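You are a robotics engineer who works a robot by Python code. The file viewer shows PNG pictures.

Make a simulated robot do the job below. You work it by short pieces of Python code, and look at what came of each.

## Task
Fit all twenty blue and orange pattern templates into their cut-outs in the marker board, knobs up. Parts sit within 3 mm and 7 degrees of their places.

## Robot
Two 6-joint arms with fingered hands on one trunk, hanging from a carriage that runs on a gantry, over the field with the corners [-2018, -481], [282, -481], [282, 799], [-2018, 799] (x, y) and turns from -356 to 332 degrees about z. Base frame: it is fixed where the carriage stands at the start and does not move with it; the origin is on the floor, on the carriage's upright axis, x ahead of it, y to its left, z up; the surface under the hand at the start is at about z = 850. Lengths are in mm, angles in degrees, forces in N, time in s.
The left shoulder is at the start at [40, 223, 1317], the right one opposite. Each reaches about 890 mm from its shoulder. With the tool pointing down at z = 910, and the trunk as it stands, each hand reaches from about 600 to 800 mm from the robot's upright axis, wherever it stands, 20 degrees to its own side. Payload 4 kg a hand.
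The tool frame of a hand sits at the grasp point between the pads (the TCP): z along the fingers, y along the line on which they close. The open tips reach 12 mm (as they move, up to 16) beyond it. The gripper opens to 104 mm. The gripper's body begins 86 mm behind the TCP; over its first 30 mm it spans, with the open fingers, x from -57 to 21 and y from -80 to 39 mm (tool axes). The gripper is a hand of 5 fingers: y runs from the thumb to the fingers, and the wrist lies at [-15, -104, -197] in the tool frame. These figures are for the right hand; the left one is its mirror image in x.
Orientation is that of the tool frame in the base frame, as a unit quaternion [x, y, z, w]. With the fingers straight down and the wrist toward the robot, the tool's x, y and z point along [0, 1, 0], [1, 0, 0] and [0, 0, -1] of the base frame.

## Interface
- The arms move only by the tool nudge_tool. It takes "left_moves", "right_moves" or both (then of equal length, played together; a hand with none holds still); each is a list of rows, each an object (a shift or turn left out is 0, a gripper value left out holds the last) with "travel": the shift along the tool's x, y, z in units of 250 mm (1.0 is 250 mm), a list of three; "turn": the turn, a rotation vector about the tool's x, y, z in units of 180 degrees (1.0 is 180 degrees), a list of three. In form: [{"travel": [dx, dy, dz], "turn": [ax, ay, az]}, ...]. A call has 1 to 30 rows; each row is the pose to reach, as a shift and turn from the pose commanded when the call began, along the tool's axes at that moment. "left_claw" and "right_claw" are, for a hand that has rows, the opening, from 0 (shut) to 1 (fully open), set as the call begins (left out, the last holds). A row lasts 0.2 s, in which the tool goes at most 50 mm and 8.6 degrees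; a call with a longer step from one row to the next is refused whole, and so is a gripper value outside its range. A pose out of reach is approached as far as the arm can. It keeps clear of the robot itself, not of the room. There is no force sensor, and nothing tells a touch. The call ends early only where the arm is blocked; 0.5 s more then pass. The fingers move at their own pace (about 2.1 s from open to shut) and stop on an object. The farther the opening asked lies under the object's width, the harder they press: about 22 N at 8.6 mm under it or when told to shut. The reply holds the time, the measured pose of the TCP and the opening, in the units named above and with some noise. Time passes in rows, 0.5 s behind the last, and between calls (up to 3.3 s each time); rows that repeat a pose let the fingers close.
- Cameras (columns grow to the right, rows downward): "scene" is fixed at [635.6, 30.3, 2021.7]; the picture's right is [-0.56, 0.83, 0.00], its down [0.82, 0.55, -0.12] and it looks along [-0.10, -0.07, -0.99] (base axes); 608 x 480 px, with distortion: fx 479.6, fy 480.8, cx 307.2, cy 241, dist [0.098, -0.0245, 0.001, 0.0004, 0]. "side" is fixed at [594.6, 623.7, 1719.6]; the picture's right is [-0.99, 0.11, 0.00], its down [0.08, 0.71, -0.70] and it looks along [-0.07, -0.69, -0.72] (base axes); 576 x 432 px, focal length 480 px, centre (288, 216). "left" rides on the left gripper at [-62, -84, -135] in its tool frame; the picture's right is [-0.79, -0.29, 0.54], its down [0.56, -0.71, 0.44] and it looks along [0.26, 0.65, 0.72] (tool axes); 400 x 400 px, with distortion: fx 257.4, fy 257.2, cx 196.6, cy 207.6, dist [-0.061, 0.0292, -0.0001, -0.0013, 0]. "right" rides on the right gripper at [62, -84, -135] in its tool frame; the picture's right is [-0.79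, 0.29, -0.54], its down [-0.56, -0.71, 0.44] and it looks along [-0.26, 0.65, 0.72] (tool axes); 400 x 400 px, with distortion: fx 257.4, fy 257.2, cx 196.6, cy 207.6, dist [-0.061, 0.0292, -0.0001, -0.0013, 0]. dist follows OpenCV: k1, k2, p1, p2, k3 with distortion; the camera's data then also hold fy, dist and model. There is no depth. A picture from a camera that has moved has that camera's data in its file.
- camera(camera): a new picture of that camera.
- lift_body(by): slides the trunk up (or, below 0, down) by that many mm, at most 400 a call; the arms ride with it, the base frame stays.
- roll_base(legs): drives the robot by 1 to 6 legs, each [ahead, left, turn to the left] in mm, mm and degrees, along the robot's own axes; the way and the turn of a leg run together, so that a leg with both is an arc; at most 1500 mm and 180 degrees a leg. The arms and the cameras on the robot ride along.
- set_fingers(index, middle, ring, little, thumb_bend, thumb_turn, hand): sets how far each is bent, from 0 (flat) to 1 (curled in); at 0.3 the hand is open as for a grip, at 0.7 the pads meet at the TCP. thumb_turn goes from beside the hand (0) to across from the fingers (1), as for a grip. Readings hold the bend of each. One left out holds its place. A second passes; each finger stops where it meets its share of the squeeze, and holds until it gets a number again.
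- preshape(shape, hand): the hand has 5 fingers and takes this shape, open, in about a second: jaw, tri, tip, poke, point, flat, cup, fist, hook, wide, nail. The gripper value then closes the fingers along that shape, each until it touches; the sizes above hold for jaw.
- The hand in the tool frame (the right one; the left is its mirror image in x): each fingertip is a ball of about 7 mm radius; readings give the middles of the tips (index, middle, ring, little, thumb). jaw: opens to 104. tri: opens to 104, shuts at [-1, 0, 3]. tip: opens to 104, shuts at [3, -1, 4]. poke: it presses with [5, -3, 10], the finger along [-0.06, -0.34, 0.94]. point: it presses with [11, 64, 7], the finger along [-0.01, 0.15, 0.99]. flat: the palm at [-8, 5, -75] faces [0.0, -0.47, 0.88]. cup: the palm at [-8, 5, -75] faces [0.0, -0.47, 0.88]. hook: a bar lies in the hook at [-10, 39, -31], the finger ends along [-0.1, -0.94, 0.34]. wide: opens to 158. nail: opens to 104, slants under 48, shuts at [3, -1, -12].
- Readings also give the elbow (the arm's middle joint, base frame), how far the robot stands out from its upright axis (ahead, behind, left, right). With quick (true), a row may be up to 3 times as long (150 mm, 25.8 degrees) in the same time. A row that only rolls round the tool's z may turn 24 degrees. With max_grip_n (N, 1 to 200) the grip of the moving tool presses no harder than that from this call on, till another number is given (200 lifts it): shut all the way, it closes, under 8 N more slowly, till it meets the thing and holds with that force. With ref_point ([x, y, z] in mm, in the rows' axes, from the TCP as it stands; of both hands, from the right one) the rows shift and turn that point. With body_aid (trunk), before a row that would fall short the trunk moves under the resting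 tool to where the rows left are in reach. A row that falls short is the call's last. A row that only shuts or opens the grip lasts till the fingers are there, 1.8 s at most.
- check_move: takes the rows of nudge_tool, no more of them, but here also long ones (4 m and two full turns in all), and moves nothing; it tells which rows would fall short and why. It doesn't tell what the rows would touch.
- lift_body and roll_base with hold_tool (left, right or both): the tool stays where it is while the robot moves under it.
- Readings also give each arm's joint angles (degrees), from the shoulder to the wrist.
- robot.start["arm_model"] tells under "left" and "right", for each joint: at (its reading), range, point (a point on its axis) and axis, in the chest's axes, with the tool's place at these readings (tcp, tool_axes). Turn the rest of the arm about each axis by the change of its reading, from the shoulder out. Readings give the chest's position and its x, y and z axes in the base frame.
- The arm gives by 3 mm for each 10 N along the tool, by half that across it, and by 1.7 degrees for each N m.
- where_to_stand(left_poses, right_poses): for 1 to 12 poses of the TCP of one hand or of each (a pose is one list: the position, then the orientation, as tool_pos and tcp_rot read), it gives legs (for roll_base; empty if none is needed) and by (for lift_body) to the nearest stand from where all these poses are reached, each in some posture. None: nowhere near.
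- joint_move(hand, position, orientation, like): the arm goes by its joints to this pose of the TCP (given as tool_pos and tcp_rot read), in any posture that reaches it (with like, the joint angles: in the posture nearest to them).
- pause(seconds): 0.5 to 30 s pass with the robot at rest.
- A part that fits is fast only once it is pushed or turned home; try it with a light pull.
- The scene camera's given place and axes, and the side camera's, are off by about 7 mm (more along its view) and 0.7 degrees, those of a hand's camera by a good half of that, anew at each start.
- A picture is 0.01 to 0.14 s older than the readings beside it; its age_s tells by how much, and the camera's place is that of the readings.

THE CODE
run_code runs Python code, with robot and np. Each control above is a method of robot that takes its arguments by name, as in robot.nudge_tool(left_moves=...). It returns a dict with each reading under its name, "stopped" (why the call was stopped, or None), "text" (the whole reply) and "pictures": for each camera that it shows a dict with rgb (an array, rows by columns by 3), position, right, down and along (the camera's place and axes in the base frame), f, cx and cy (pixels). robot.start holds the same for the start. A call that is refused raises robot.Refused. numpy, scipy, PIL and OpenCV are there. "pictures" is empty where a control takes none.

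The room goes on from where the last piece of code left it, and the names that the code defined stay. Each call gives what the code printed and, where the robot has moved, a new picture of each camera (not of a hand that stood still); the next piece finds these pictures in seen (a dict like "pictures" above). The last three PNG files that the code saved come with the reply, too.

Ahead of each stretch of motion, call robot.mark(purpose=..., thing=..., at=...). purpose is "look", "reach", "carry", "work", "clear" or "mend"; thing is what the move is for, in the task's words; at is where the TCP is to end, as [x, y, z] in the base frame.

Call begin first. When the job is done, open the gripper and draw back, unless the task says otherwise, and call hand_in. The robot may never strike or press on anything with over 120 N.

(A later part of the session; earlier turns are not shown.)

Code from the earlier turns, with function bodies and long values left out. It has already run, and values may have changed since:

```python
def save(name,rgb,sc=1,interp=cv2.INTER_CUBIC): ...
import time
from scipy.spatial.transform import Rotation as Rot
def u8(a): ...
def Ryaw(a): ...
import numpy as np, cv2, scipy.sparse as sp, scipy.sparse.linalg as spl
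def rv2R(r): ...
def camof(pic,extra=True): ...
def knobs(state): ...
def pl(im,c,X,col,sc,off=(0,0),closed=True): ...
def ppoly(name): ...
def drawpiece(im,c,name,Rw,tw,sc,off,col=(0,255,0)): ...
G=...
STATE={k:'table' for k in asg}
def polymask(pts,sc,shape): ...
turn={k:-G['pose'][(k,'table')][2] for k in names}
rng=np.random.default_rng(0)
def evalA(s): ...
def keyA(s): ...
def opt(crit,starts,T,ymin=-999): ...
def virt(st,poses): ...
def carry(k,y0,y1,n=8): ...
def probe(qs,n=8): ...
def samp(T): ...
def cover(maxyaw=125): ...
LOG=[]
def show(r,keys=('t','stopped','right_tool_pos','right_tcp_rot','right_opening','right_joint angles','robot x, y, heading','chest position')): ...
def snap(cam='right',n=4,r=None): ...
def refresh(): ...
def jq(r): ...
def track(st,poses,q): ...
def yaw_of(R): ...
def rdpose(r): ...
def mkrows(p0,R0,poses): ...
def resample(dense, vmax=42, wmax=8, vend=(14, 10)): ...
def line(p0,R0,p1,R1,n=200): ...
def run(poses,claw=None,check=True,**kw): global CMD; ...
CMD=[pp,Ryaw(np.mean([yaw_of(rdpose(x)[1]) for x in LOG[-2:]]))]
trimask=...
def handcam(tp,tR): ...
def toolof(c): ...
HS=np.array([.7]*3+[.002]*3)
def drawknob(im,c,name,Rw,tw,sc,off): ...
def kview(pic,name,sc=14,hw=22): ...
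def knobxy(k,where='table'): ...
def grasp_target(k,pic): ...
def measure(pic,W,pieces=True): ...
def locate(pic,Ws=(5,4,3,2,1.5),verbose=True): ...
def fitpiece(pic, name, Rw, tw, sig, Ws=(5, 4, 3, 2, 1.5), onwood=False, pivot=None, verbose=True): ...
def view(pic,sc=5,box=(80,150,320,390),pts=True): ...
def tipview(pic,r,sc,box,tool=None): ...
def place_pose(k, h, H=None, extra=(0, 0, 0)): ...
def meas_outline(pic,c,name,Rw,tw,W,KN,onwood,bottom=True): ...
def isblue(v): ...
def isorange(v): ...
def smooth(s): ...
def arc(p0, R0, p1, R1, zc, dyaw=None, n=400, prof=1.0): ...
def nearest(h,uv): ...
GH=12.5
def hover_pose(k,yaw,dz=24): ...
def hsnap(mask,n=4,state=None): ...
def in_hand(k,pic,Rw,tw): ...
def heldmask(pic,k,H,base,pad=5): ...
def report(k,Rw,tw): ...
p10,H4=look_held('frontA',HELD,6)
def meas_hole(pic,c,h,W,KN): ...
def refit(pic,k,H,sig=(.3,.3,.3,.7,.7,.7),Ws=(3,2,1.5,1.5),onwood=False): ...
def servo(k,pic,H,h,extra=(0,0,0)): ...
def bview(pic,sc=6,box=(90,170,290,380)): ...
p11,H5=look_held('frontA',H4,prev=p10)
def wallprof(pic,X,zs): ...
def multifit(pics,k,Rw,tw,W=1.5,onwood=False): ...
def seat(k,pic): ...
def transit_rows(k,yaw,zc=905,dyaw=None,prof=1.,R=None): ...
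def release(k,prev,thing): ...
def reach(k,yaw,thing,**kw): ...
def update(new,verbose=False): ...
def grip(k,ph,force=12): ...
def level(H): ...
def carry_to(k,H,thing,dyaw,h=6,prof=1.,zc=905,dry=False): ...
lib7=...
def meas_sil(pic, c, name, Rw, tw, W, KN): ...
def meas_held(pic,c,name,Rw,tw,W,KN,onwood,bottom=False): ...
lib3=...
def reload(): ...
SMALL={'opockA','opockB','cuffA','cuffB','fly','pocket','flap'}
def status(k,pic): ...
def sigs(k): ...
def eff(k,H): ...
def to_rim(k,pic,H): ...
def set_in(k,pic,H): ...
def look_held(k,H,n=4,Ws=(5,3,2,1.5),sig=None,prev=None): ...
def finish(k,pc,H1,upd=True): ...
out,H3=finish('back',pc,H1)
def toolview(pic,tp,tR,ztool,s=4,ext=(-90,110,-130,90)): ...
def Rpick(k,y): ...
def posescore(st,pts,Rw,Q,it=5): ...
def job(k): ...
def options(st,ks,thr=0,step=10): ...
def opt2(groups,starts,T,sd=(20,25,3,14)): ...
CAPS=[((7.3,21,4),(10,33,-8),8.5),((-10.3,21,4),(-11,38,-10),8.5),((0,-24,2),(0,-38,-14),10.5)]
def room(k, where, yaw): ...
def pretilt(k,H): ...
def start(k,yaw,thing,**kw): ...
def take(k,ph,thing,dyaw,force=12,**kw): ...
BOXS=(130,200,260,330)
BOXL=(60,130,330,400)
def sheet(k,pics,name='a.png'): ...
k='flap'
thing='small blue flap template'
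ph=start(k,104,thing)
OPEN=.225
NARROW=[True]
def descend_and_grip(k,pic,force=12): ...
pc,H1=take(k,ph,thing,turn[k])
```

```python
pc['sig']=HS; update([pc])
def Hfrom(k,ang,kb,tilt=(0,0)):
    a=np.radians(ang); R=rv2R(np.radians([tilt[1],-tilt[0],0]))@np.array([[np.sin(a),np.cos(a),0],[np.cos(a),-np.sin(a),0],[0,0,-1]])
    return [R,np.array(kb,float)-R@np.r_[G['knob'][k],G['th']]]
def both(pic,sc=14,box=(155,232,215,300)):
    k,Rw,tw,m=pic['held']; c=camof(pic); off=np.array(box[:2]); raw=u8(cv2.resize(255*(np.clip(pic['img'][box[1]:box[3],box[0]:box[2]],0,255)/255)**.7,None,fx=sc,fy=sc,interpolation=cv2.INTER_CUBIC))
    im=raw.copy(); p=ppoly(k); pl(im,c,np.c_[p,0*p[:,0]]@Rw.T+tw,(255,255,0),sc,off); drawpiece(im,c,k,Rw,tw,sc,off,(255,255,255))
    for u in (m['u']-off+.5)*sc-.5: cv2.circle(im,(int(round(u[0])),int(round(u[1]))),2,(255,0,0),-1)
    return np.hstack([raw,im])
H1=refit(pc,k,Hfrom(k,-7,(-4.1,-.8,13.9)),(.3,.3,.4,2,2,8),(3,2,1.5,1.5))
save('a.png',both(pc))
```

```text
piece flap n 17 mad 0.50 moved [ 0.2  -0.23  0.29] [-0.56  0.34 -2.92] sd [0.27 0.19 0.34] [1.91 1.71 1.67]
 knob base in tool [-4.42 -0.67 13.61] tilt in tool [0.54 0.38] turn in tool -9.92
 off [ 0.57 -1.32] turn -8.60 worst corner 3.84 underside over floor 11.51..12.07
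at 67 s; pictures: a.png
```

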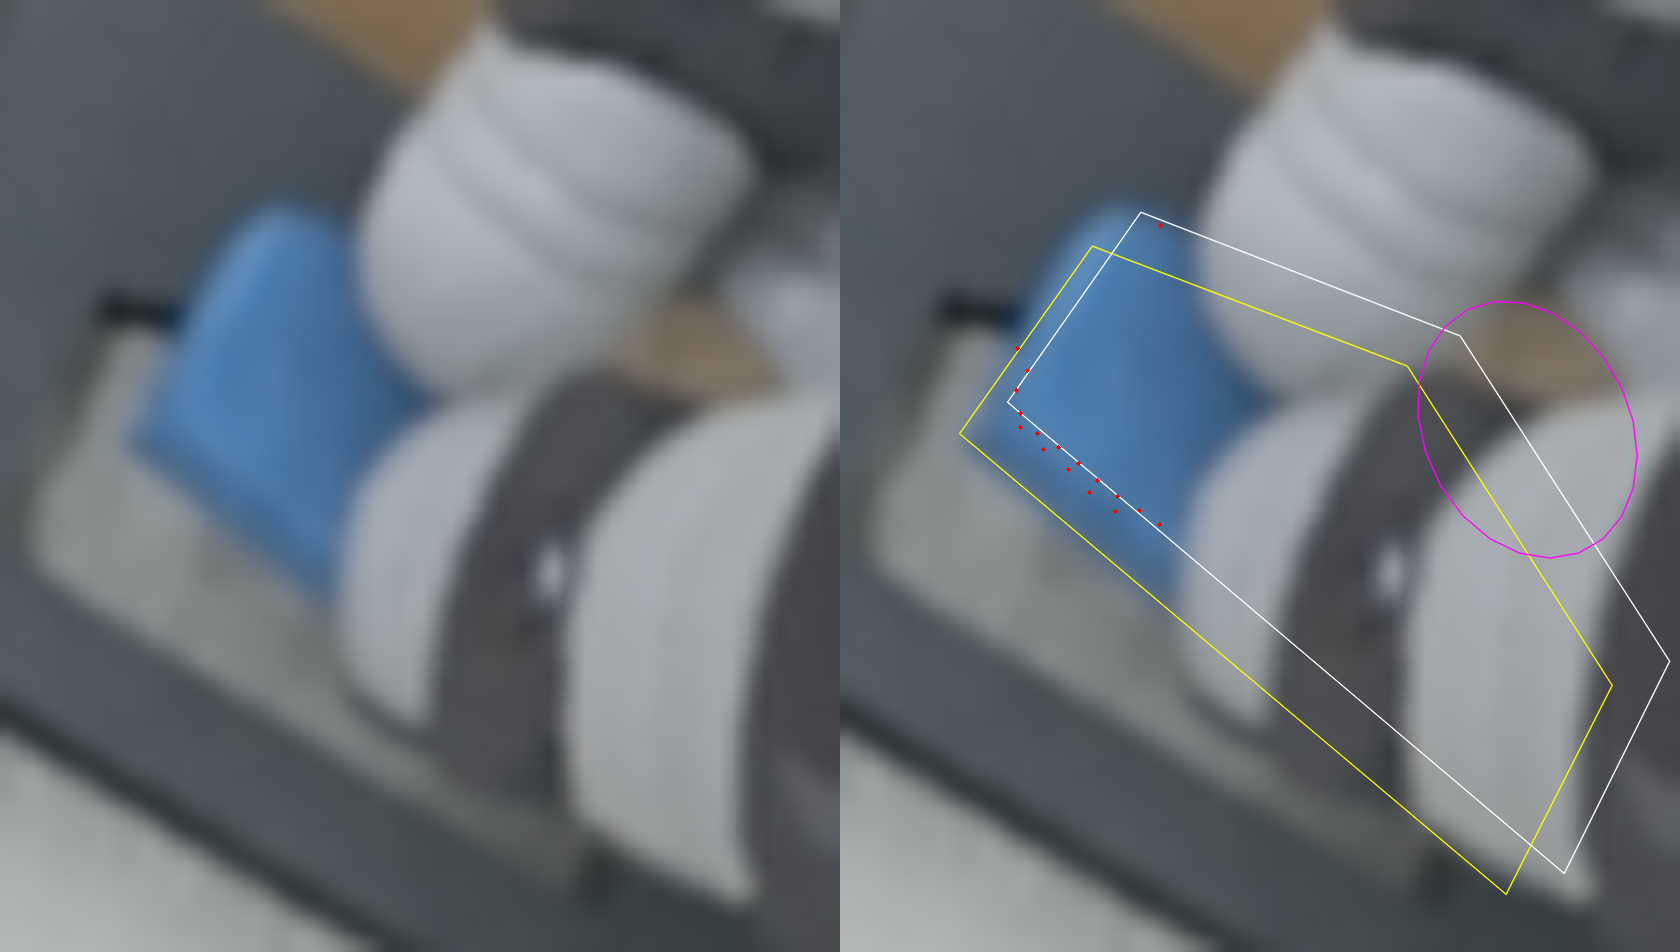

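```python
H1=Hfrom(k,-8,(-4.2,-1.0,13.9))
def to_rim(k,pic,H):
    a,R=servo(k,pic,eff(k,H),G['hd']+1.3); da=np.degrees(Rot.from_matrix(R@CMD[1].T).magnitude()); n=max(2,int(np.ceil(da/6)))
    w=Rot.from_matrix(R@CMD[1].T).as_rotvec(); ps=[]
    for i in range(1,n+1):
        f=min(1,i/max(1,n-.6)); p=CMD[0]+(a-CMD[0])*f; p[2]=CMD[0][2]+(a[2]-CMD[0][2])*i/n; ps.append((p,rv2R(w*f)@CMD[1]))
    run(ps,check=False)
    return look_held(k,H,prev=pic,sig=sigs(k))
pd_,H2=to_rim(k,pc,H1)
save('a.png',both(pd_))
```

```text
t 67.8 rows 2 tcp [ 748.6 -274.1  881.1] yaw 7.9 err [-1.4 -0.1  0.7] [-0.19 -0.32  0.01] open 3.5 stopped None
 located: n 398 mad 0.12 tool [ 749.6  -274.44  880.33] yaw 7.81 tilt [-0.27 -0.01] minus cmd [-0.36 -0.46 -0.07] -0.05
 piece flap n 23 mad 0.53 moved [0.23 0.34 0.01] [ 0.15 -0.04 -2.39] sd [0.28 0.19 0.24] [0.77 0.79 1.12]
 knob base in tool [-3.88 -0.71 13.89] tilt in tool [-0.13 -0.06] turn in tool -10.39
 off [0.01 0.62] turn -2.58 worst corner 1.27 underside over floor 4.56..4.73
at 68 s; pictures: scene, right, side, a.png
```

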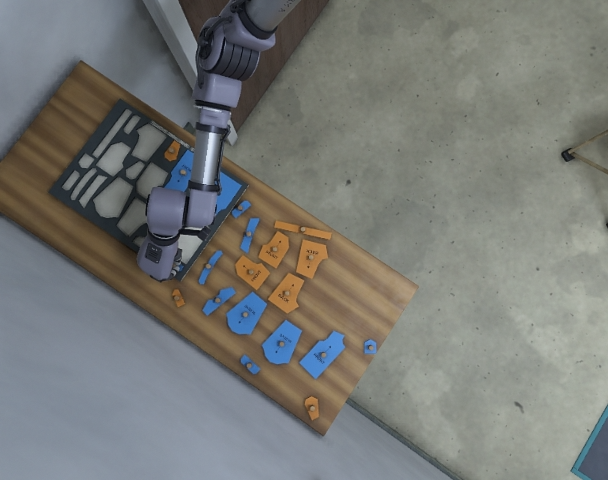

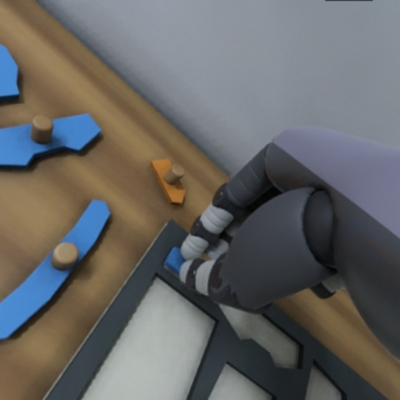

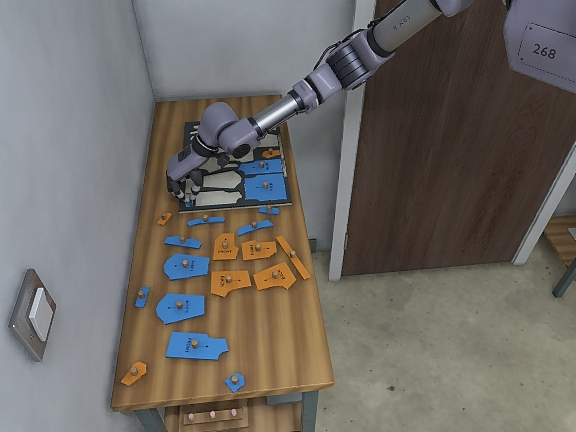

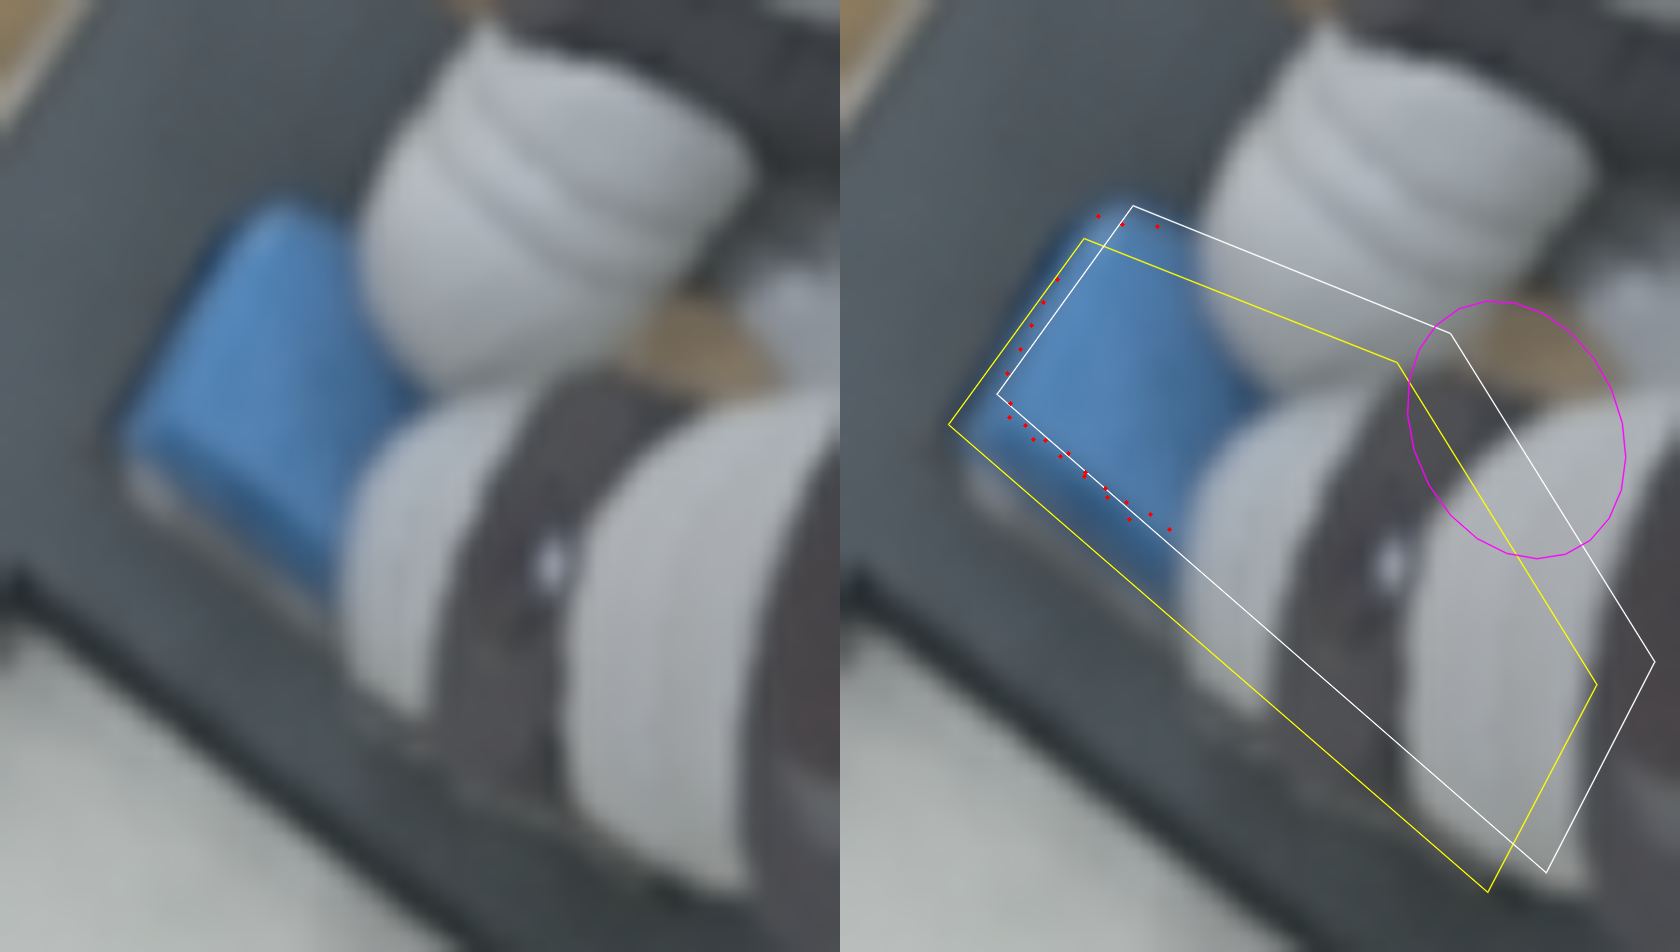

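```python
H2=Hfrom(k,-8.2,(-4.0,-.9,13.9))
pe,H3=set_in(k,pd_,H2)
save('a.png',both(pe))
```

```text
t 68.9 rows 3 tcp [ 750.1 -274.5  876.9] yaw 8.4 err [-0.1 -0.1  1.3] [-0.15  0.14  0.19] open 3.2 stopped None
 located: n 402 mad 0.13 tool [ 750.7  -274.13  876.02] yaw 8.30 tilt [ 0.29 -0.16] minus cmd [0.51 0.31 0.46] 0.05
 piece flap n 23 mad 0.36 moved [ 0.29 -0.25  0.09] [ 0.08 -0.02  0.82] sd [0.27 0.12 0.24] [0.76 0.76 1.01]
 knob base in tool [-4.28 -0.64 13.81] tilt in tool [-0.07 -0.03] turn in tool -7.38
 off [1.08 0.58] turn 0.92 worst corner 1.51 underside over floor 0.32..0.53
at 69 s; pictures: scene, right, side, a.png
```

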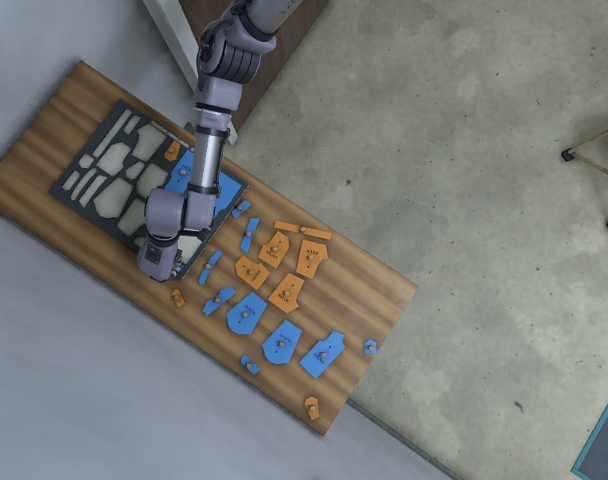

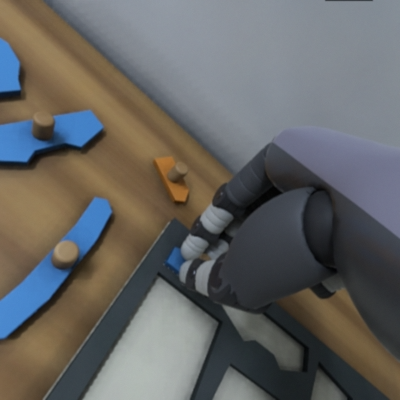

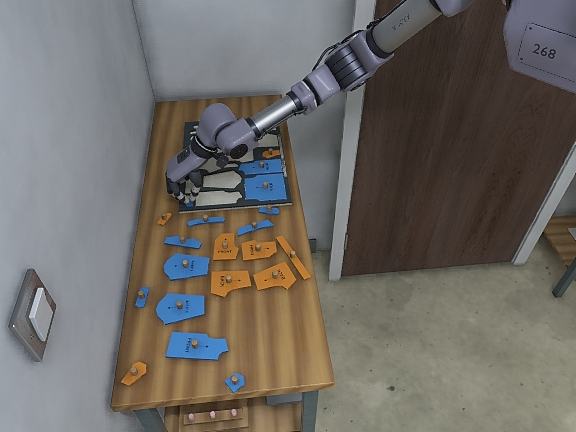

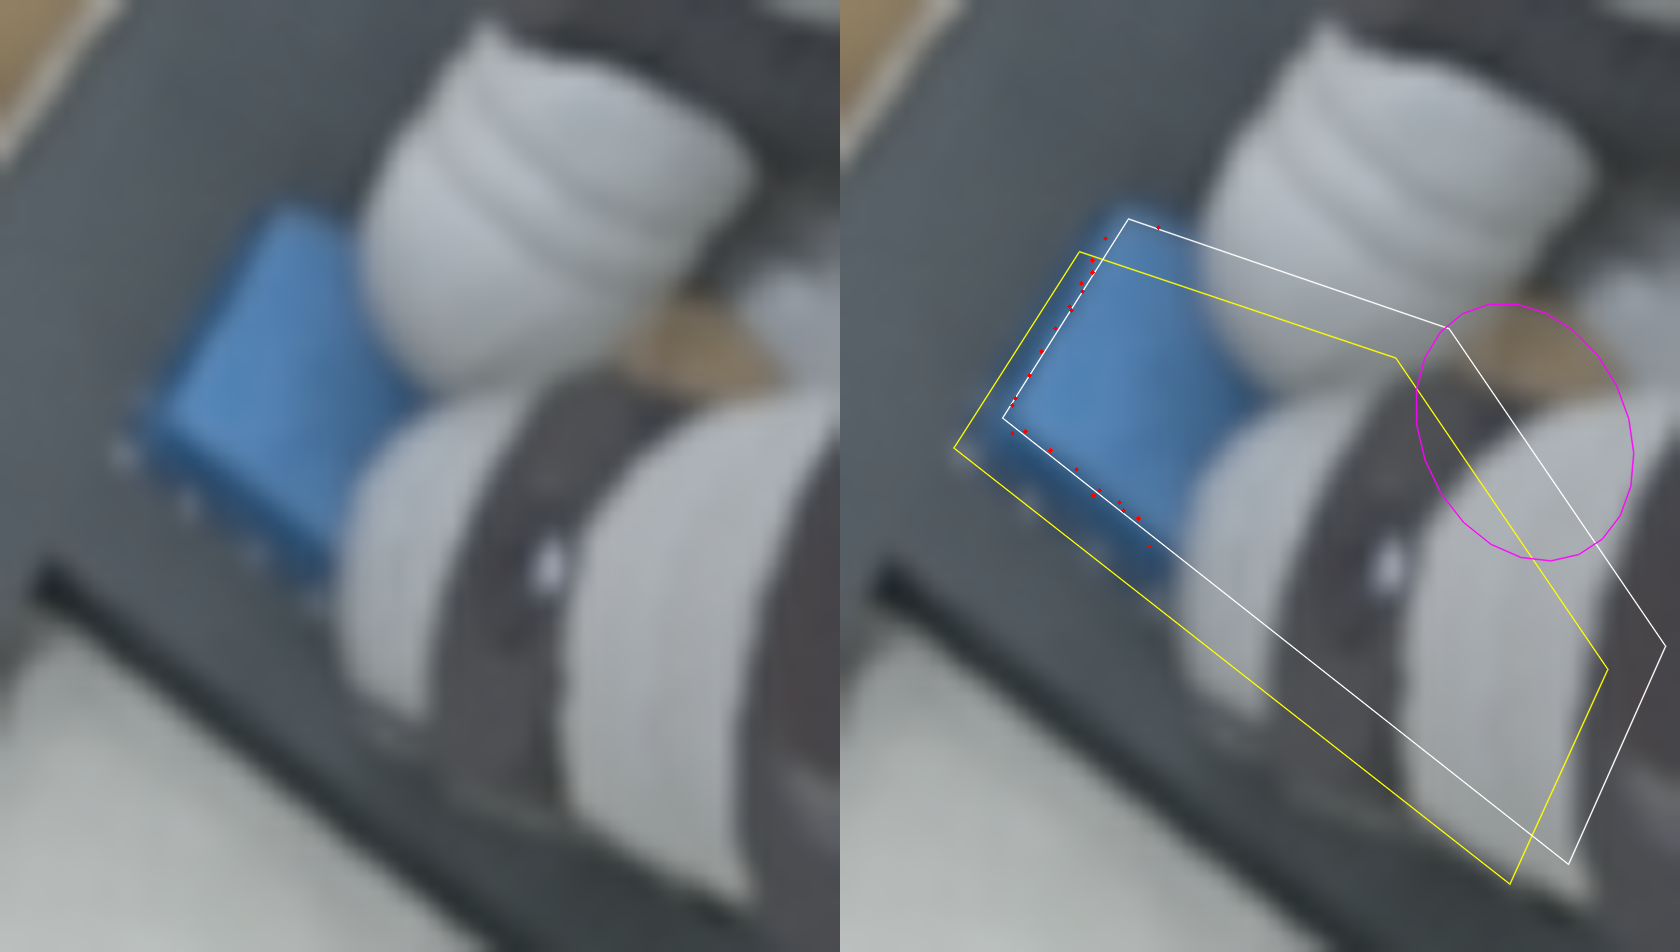

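```python
openmask=polymask([(545,705),(585,600),(665,495),(830,370),(1200,370),(1200,1200),(1130,1060),(1030,900),(950,895),(830,975),(780,1005),(640,970),(530,935),(505,875),(530,815),(620,820),(665,790),(680,760),(640,772),(595,740),(562,730)],3,(400,400))
trimask=trimask|openmask
def next_piece(prevk,prevpic,prevthing,k,yaw,thing,dyaw=None,**kw):
    pr=release(prevk,prevpic,prevthing); save('r.png',bview(pr,6,BOXS) if prevk in SMALL else bview(pr,2.9,BOXL))
    w,lo,hi,mid=status(prevk,pr); assert hi<2.2 and w<2.2,(w,lo,hi)
    update([pr]); ph=start(k,yaw,thing); next_piece.ph=ph
    pc,H1=take(k,ph,thing,turn[k] if dyaw is None else dyaw,**kw)
    sheet(k,[ph,take.pg,pc]); return pc,H1
pc,H1=next_piece('flap',pe,thing,'yoke',36,'blue yoke template'); k='yoke'; thing='blue yoke template'
```

```text
t 70.5 rows 1 tcp [ 749.  -273.7  876. ] yaw 8.4 err [-1.2  0.7  0.4] [0.01 0.15 0.19] open 24.5 stopped None
 located: n 365 mad 0.12 tool [ 750.52 -274.01  875.35] yaw 8.30 tilt [ 0.24 -0.18] minus cmd [ 0.34  0.43 -0.21] 0.05
 piece flap n 26 mad 0.12 moved [-0.27 -0.39  0.03] [ 0.49  0.12 -0.59] sd [0.5  0.25 0.83] [1.31 0.97 0.87]
 off [0.78 0.32] turn 0.33 worst corner 0.95 underside over floor -0.13..0.20
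room 35.0 43.2
path margin 22
t 72.5 rows 7 tcp [ 758.5 -142.8  893.3] yaw 36.3 err [-0.3  1.3  0.9] [-0.15  0.21  0.25] open 24.5 stopped None
 located: n 511 mad 0.12 tool [ 758.65 -143.4   893.54] yaw 36.09 tilt [-0.02  0.12] minus cmd [-0.16  0.65  1.15] 0.09
correction [  0.1   -0.64 -25.11]
t 73.4 rows 3 tcp [ 761.  -144.7  868.4] yaw 36.0 err [ 2.1 -0.   1.1] [-0.1   0.05 -0.  ] open 24.5 stopped None
t 75.1 rows 1 tcp [ 760.7 -145.2  868.4] yaw 36.0 err [ 1.8 -0.5  1.1] [-0.26  0.   -0.  ] open 4.8 stopped None
[[6.4, 5.8, 4.2], [-9.7, 9.8, 3.5], [-0.4, -11.2, 2.3]]
 located: n 423 mad 0.09 tool [ 759.75 -144.81  867.72] yaw 36.02 tilt [0.01 0.1 ] minus cmd [ 0.84 -0.11  0.44] 0.02
 piece yoke n 53 mad 0.10 moved [ 1.35 -0.56  0.02] [-1.53  0.02 -3.59] sd [0.11 0.11 0.21] [0.35 0.64 0.24]
 knob base in tool [-3.53  0.05 11.87] tilt in tool [1.13 0.89] turn in tool 33.30
rows 12 margins [20, 23, 24, 25, 25, 25, 25, 24, 23, 22, 21, 19] end [  2.  39.  57.   1. -49.  74.] yaw -33.3
t 78.0 rows 12 tcp [ 751.6 -351.9  884.4] yaw -33.3 err [ 0.1 -0.1  0.4] [-0.05 -0.09  0.02] open 2.6 stopped None
[[6.0, 4.2, 3.4], [-10.2, 9.0, 4.5], [-0.5, -10.2, 2.8]]
 located: n 309 mad 0.17 tool [ 751.32 -351.87  883.7 ] yaw -33.32 tilt [-1.98  1.97] minus cmd [-0.2  -0.07 -0.25] -0.03
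 piece yoke n 77 mad 0.23 moved [ 0.62 -0.8  -0.25] [0.46 4.94 0.21] sd [0.15 0.23 0.36] [1.15 0.51 0.41]
 knob base in tool [-4.26 -0.18 12.09] tilt in tool [1.83 6.85] turn in tool 33.73
 off [-0.79 -0.8 ] turn 0.20 worst corner 1.22 underside over floor 8.77..11.38
at 78 s; pictures: scene, right, side, r.png, a.png
```

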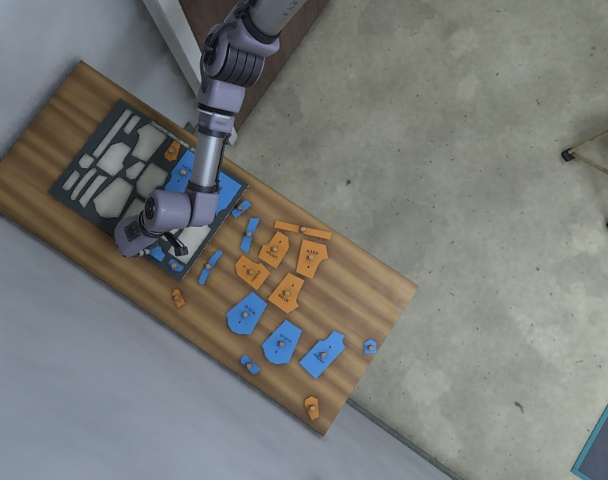

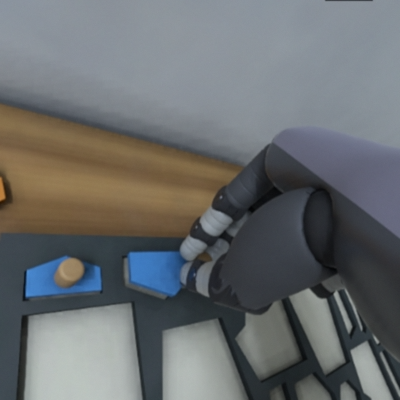

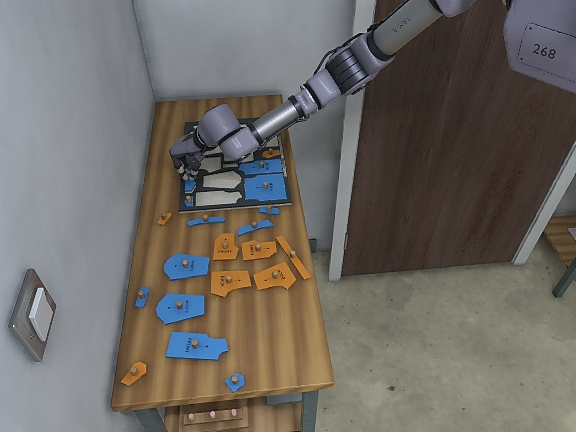

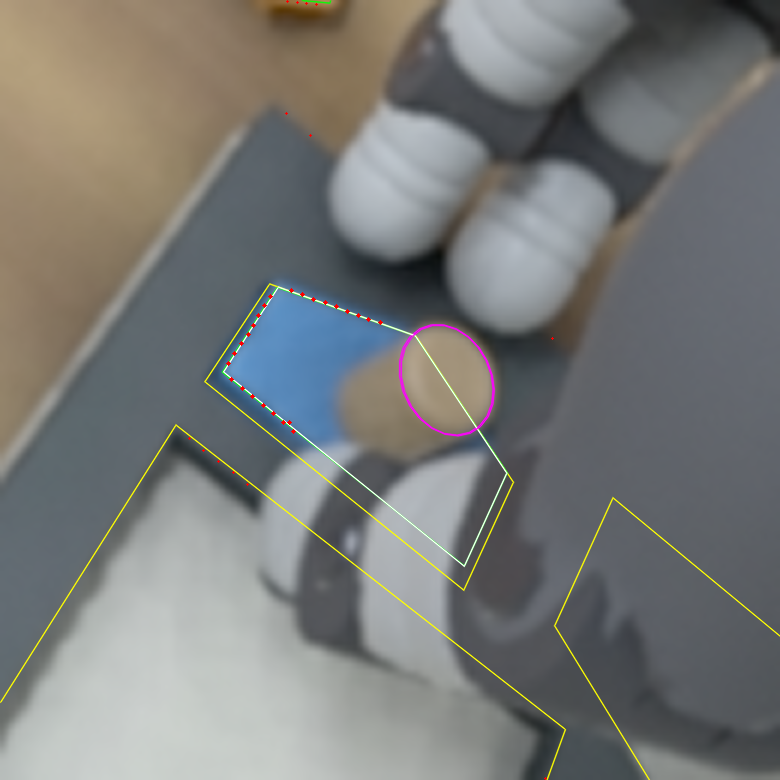

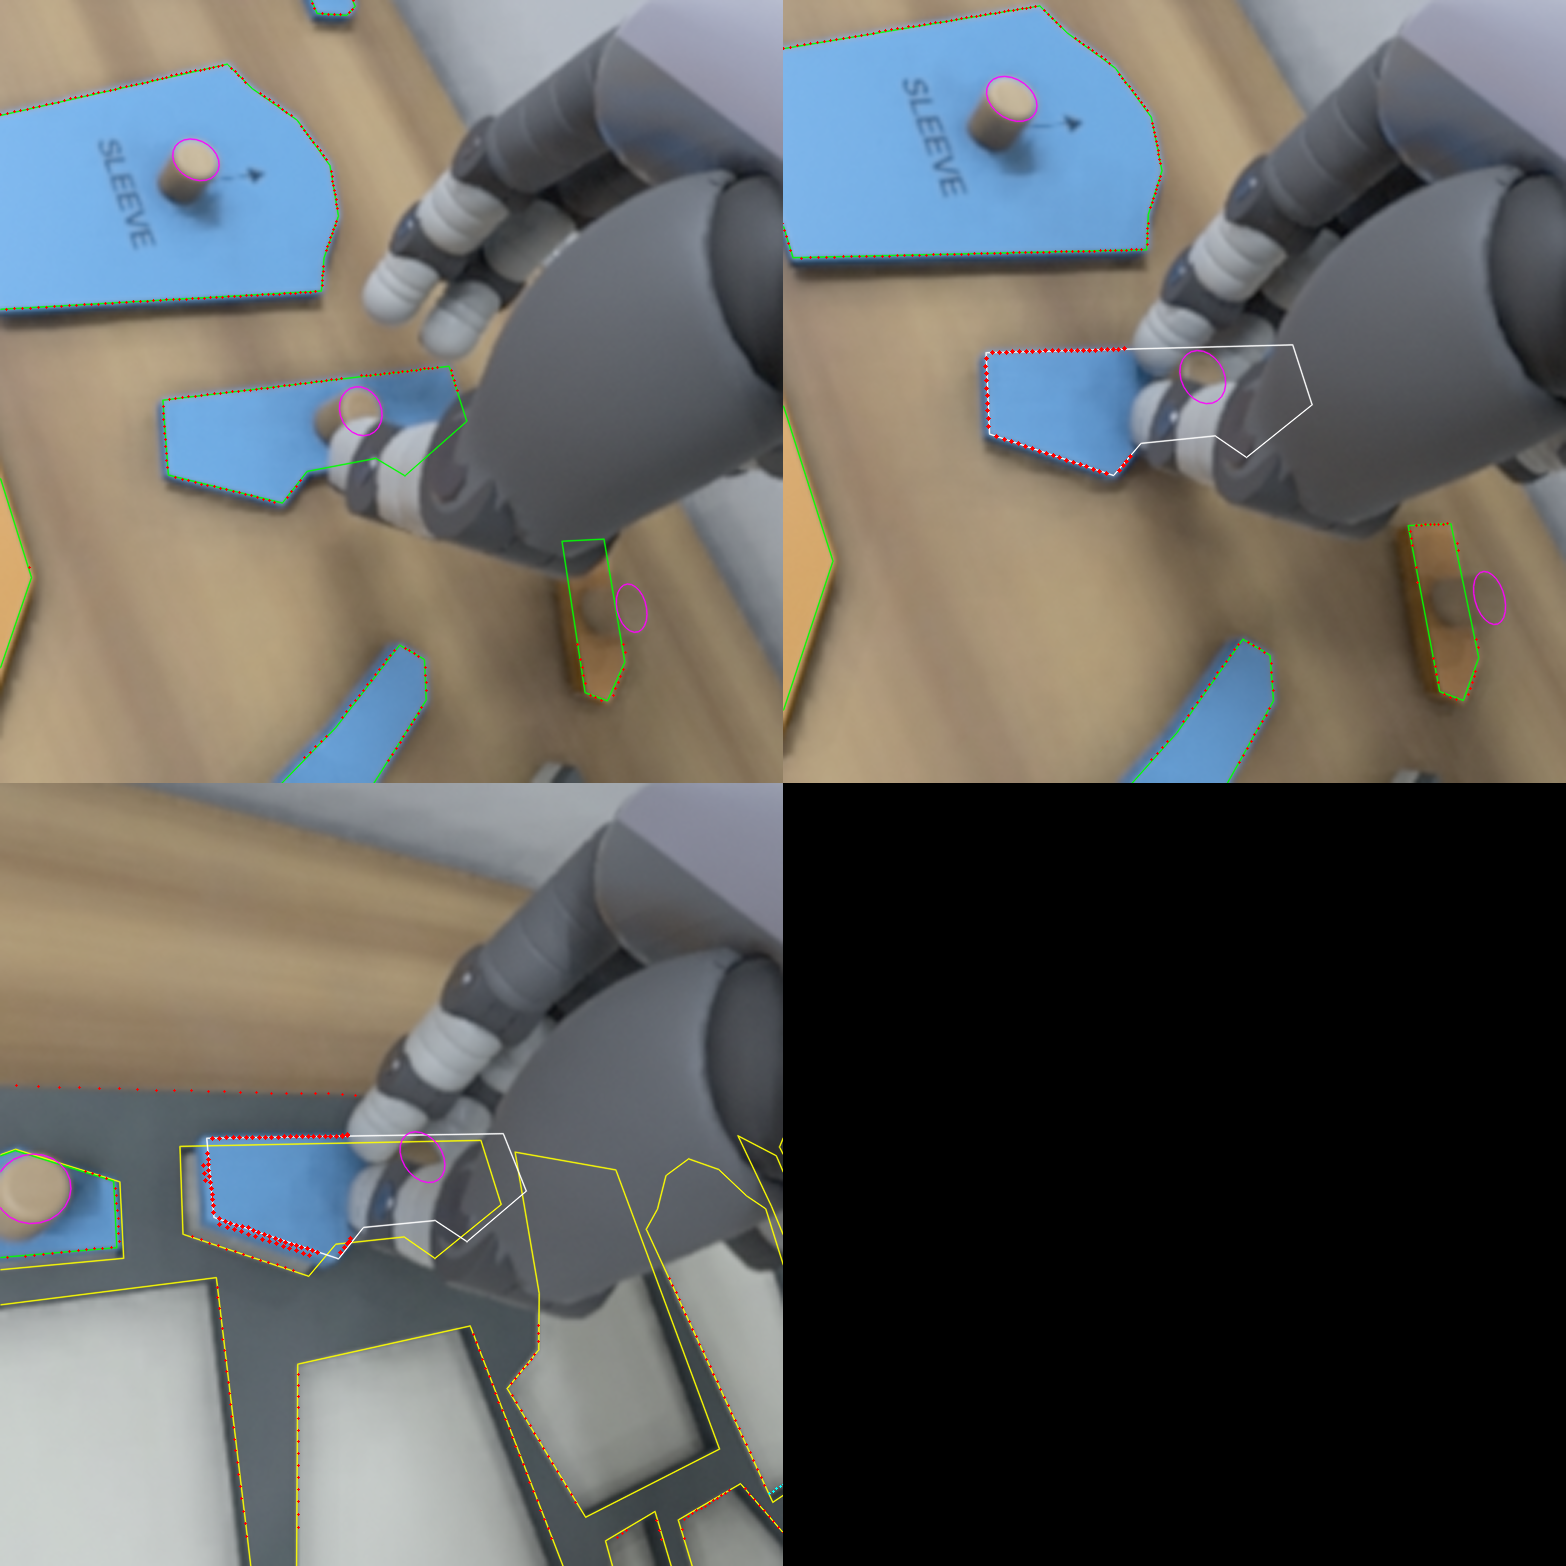

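```python
pc['sig']=HS; update([pc]); H1=refit(pc,k,H1,(.6,.6,.4,3,3,3)); m=pc['held'][3]
for e in np.unique(m['I']): print(e,[(int(((m['I']==e)&(m['src']==s)).sum()),round(float(np.median(m['e'][(m['I']==e)&(m['src']==s)])),2)) for s in(0,1) if ((m['I']==e)&(m['src']==s)).any()],m['band'][m['I']==e].mean().round(1))
save('a.png',both(pc,9,(115,230,205,310))); save('b.png',both(take.pg,9,(115,230,205,310)))
```

```text
piece yoke n 68 mad 0.16 moved [ 0.32 -0.15 -0.26] [0.33 1.04 0.12] sd [0.16 0.24 0.36] [1.25 0.52 0.44]
 knob base in tool [-4.260e+00 -1.000e-02  1.235e+01] tilt in tool [2.14 7.89] turn in tool 33.92
 off [-0.68 -0.95] turn 0.33 worst corner 1.30 underside over floor 7.96..11.48
0 [(9, -1.98), (18, 0.04)] 4.0
1 [(3, 0.94), (1, 0.94)] 0.0
6 [(23, 0.01), (2, -0.22)] 0.0
7 [(1, -1.74), (11, 0.0)] 3.6
at 78 s; pictures: a.png, b.png
```

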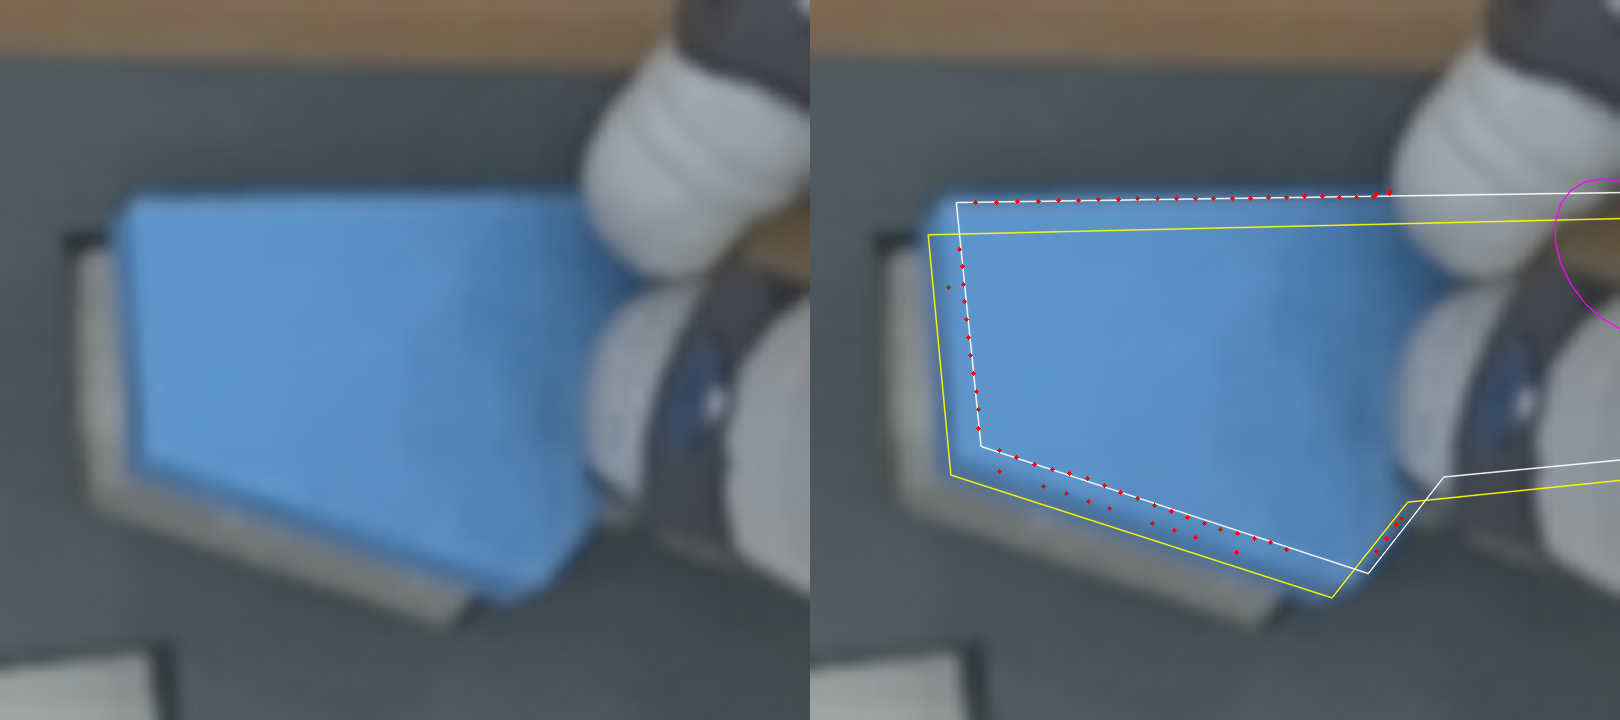

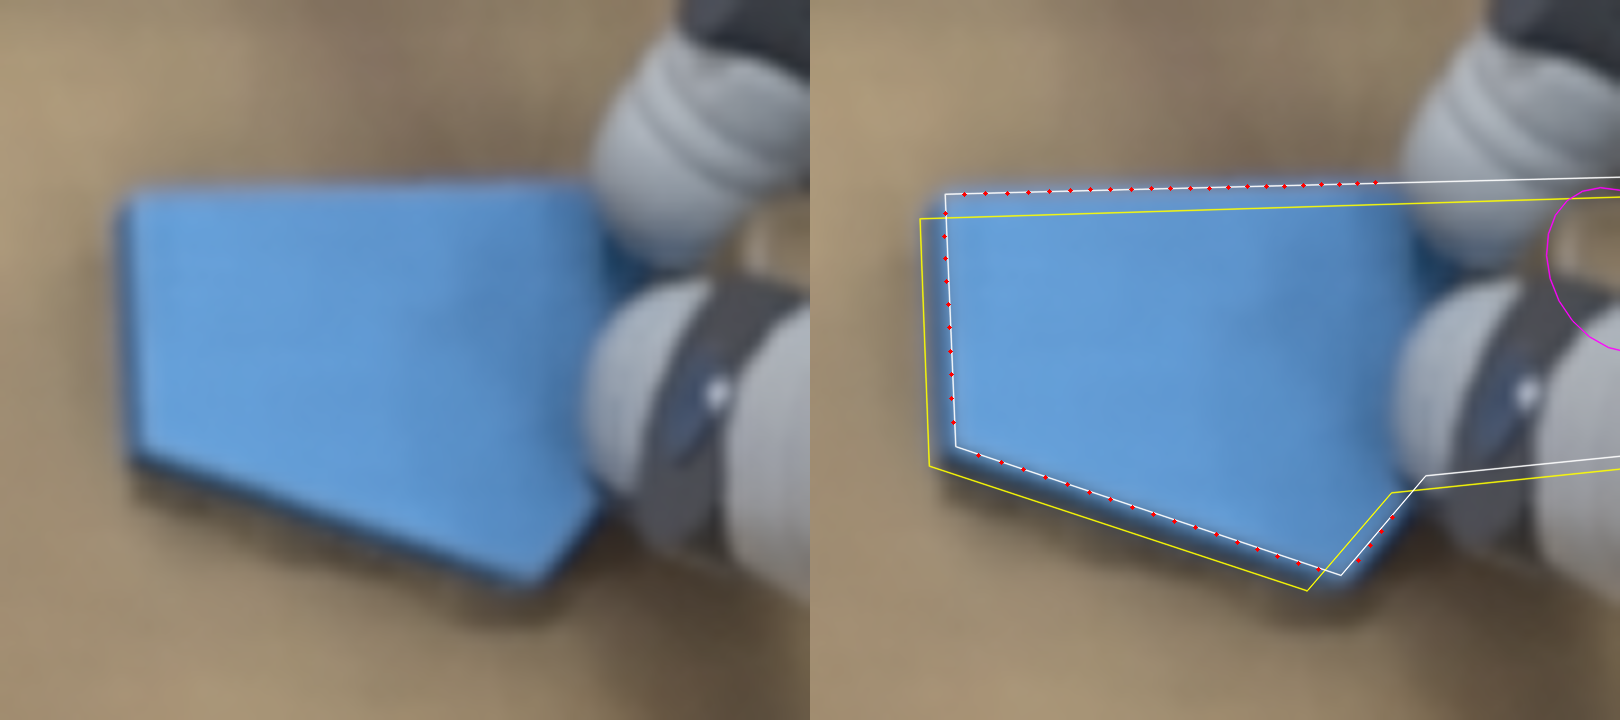

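```python
lib7=lib7.replace("far=np.zeros(ok.sum(),bool),u=um[ok],n=ni[ok],w=w[ok],band=band[ok])","far=np.zeros(ok.sum(),bool),u=(um+ni*b)[ok],n=ni[ok],w=w[ok]*.8,band=band[ok],zl=(G['th']-vis*np.clip(band/np.maximum(((proj(c,Xb)-u)*ni).sum(1),1e-3),0,1))[ok])")
lib7=lib7.replace("    if onwood or pic['cam']!='right': return a","    a['zl']=np.full(len(a['I']),G['th']); a['src']=np.zeros(len(a['I']))\n    if onwood or pic['cam']!='right': return a").replace("'band','src')","'band','src','zl')").replace("(so<.11)","(so<.13)")
lib3=lib3.replace("L=np.c_[p-G['cen'][h]-G['cl']*n,np.full(len(p),G['th'])]","L=np.c_[p-G['cen'][h]-G['cl']*n,m['zl']]")
reload()
H1=refit(pc,k,pretilt(k,take.H),(.6,.6,.4,2,2,3),(4,3,2,1.5,1.5)); m=pc['held'][3]
for e in np.unique(m['I']): print(e,[(int(((m['I']==e)&(m['src']==s)).sum()),round(float(np.median(m['e'][(m['I']==e)&(m['src']==s)])),2)) for s in(0,1) if ((m['I']==e)&(m['src']==s)).any()],m['band'][m['I']==e].mean().round(1))
save('a.png',both(pc,9,(115,230,205,310)))
```

```text
piece yoke n 81 mad 0.24 moved [-0.21 -0.48 -0.24] [-4.38  1.11 -1.26] sd [0.23 0.17 0.32] [0.92 0.99 0.36]
 knob base in tool [-4.77 -0.08 12.09] tilt in tool [3.79 1.06] turn in tool 32.07
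 off [-0.61 -1.78] turn -1.35 worst corner 2.46 underside over floor 6.28..13.42
0 [(15, -0.66), (20, 0.14)] 3.0
1 [(4, 0.01), (1, 0.16)] 0.0
6 [(22, 0.03), (1, -0.16)] 0.0
7 [(7, -0.44), (11, 0.09)] 2.6
at 78 s; pictures: a.png
```

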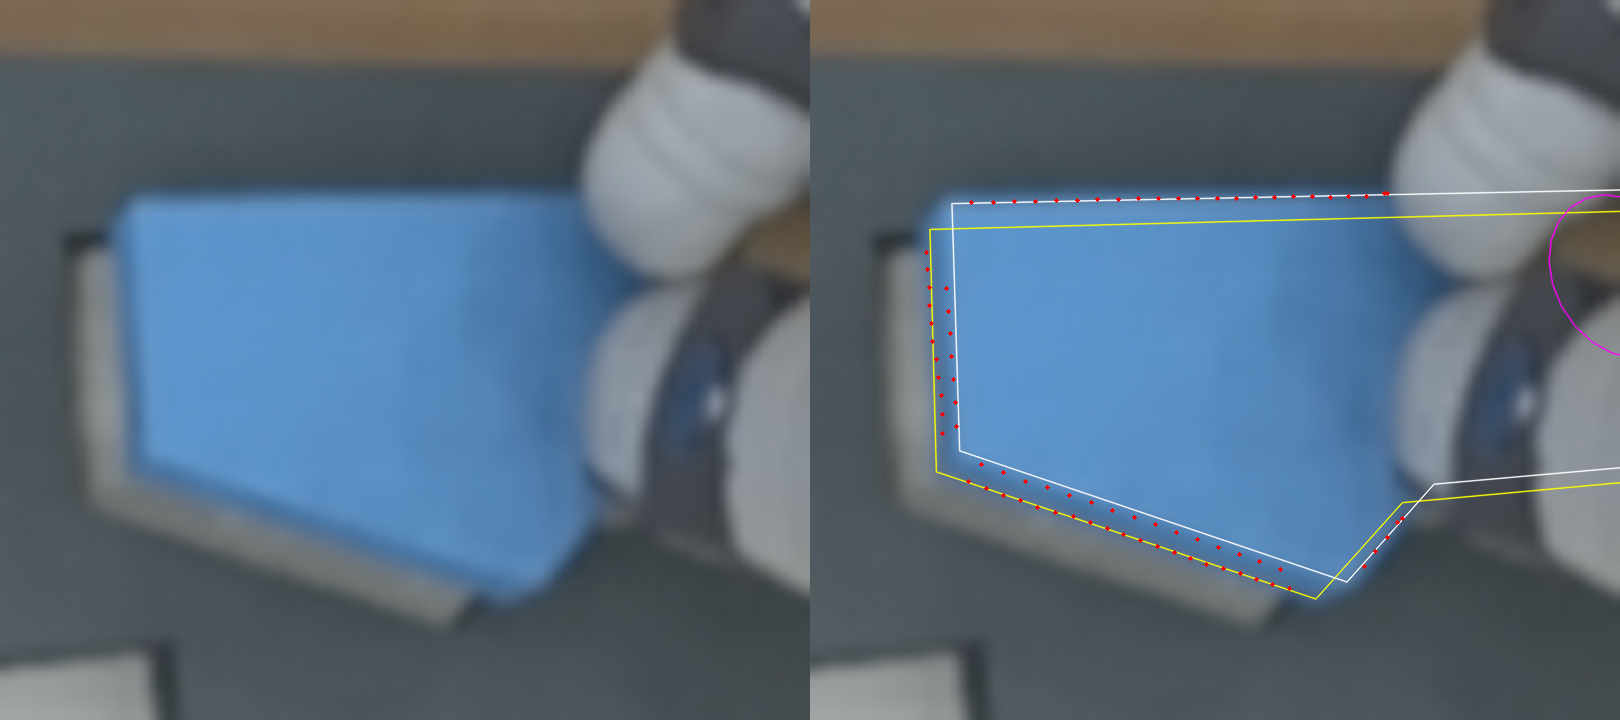

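```python
lib7=lib7.replace("lin=255*(np.maximum(pr,0)/255)**1.5;","ref=np.maximum(pr.max((1,2)),30)[:,None,None]; lin=ref*(np.maximum(pr,0)/ref)**2.2;").replace("np.diag([1e-6,.15,1e-6])","np.diag([1e-6,.01,1e-6])").replace("+.15*co[:,1]**2","+.01*co[:,1]**2")
lib7+=r'''
_mh=meas_held
def meas_held(pic,c,name,Rw,tw,W,KN,onwood,bottom=False):
    m=_mh(pic,c,name,Rw,tw,W,KN,onwood); w=m['w'].copy()
    for e in np.unique(m['I']):
        for s in(0,1):
            g=(m['I']==e)&(m['src']==s)
            if not g.any(): continue
            sy=(.12 if m['band'][g].mean()<.8 or onwood else .3)*(1.4 if s else 1)
            w[g]/=np.sqrt(1+(m['w'][g]**2).sum()*(sy/.25)**2/2)
    m['w']=w; return m
'''
reload()
def edgestat(pic):
    m=pic['held'][3]
    print('  ',{int(e):[round(float(m['band'][m['I']==e].mean()),1)]+[(s,int(((m['I']==e)&(m['src']==s)).sum()),round(float(np.median(m['e'][(m['I']==e)&(m['src']==s)])),2)) for s in(0,1) if ((m['I']==e)&(m['src']==s)).any()] for e in np.unique(m['I'])})
for pic in(p10,p11): refit(pic,'frontA',Hfrom('frontA',-121,(-4,-.7,12.3),(-.5,2.7)),(.4,.4,.3,1.5,1.5,3)); edgestat(pic)
H1=refit(pc,k,Hfrom(k,33.3,(-4,-.6,12.0),(-.3,2.5)),(.35,.35,.3,1.2,1.2,3),(4,3,2,1.5,1.5)); edgestat(pc)
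save('a.png',both(pc,9,(115,230,205,310)))
```

```text
piece frontA n 248 mad 0.19 moved [ 0.03  0.15 -0.12] [-0.8   0.94 -0.14] sd [0.11 0.1  0.12] [0.22 0.22 0.17]
 knob base in tool [-3.9  -0.63 12.42] tilt in tool [-1.72  2.91] turn in tool -121.16
 off [-0.36 -1.26] turn -0.98 worst corner 2.41 underside over floor 10.54..14.39
   {0: [0.0, (0, 19, 0.06), (1, 32, -0.05)], 1: [4.4, (0, 36, -0.04), (1, 57, 0.25)], 2: [2.0, (0, 3, -0.46), (1, 2, 0.32)], 3: [4.2, (0, 6, -0.21), (1, 8, 0.03)], 4: [4.6, (0, 13, -0.02), (1, 14, 0.17)], 5: [0.0, (0, 16, 0.01), (1, 2, 0.0)], 6: [0.0, (0, 2, -0.08), (1, 4, 0.08)], 7: [0.0, (0, 4, 0.04)], 9: [0.0, (0, 14, -0.08), (1, 16, -0.08)]}
 piece frontA n 191 mad 0.16 moved [ 0.12  0.12 -0.16] [-0.76  1.05 -0.01] sd [0.11 0.13 0.15] [0.24 0.23 0.2 ]
 knob base in tool [-3.95 -0.69 12.46] tilt in tool [-1.79  2.81] turn in tool -121.04
 off [1.38 0.73] turn 0.24 worst corner 1.75 underside over floor 4.83..5.10
   {0: [0.0, (0, 9, 0.06)], 1: [4.4, (0, 45, 0.05), (1, 43, 0.08)], 2: [1.9, (0, 4, -0.19), (1, 4, -0.02)], 3: [4.2, (0, 6, -0.08), (1, 8, 0.02)], 4: [4.7, (0, 13, -0.03), (1, 17, 0.12)], 5: [0.0, (0, 18, 0.01)], 6: [0.0, (0, 4, -0.03)], 7: [0.0, (0, 4, 0.02)], 9: [0.0, (0, 1, -0.03), (1, 15, 0.06)]}
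 piece yoke n 75 mad 0.10 moved [-0.02  0.34 -0.14] [-0.25  0.26  0.12] sd [0.22 0.2  0.25] [1.   0.82 0.45]
 knob base in tool [-3.78 -0.82 12.12] tilt in tool [0.05 2.58] turn in tool 33.45
 off [-0.61 -0.2 ] turn 0.05 worst corner 0.69 underside over floor 9.30..10.23
   {0: [3.1, (0, 15, 0.02), (1, 20, -0.06)], 1: [0.0, (0, 5, -0.03)], 6: [0.0, (0, 23, 0.02), (1, 1, -0.12)], 7: [3.3, (0, 7, -0.24), (1, 4, -0.67)]}
at 78 s; pictures: a.png
```

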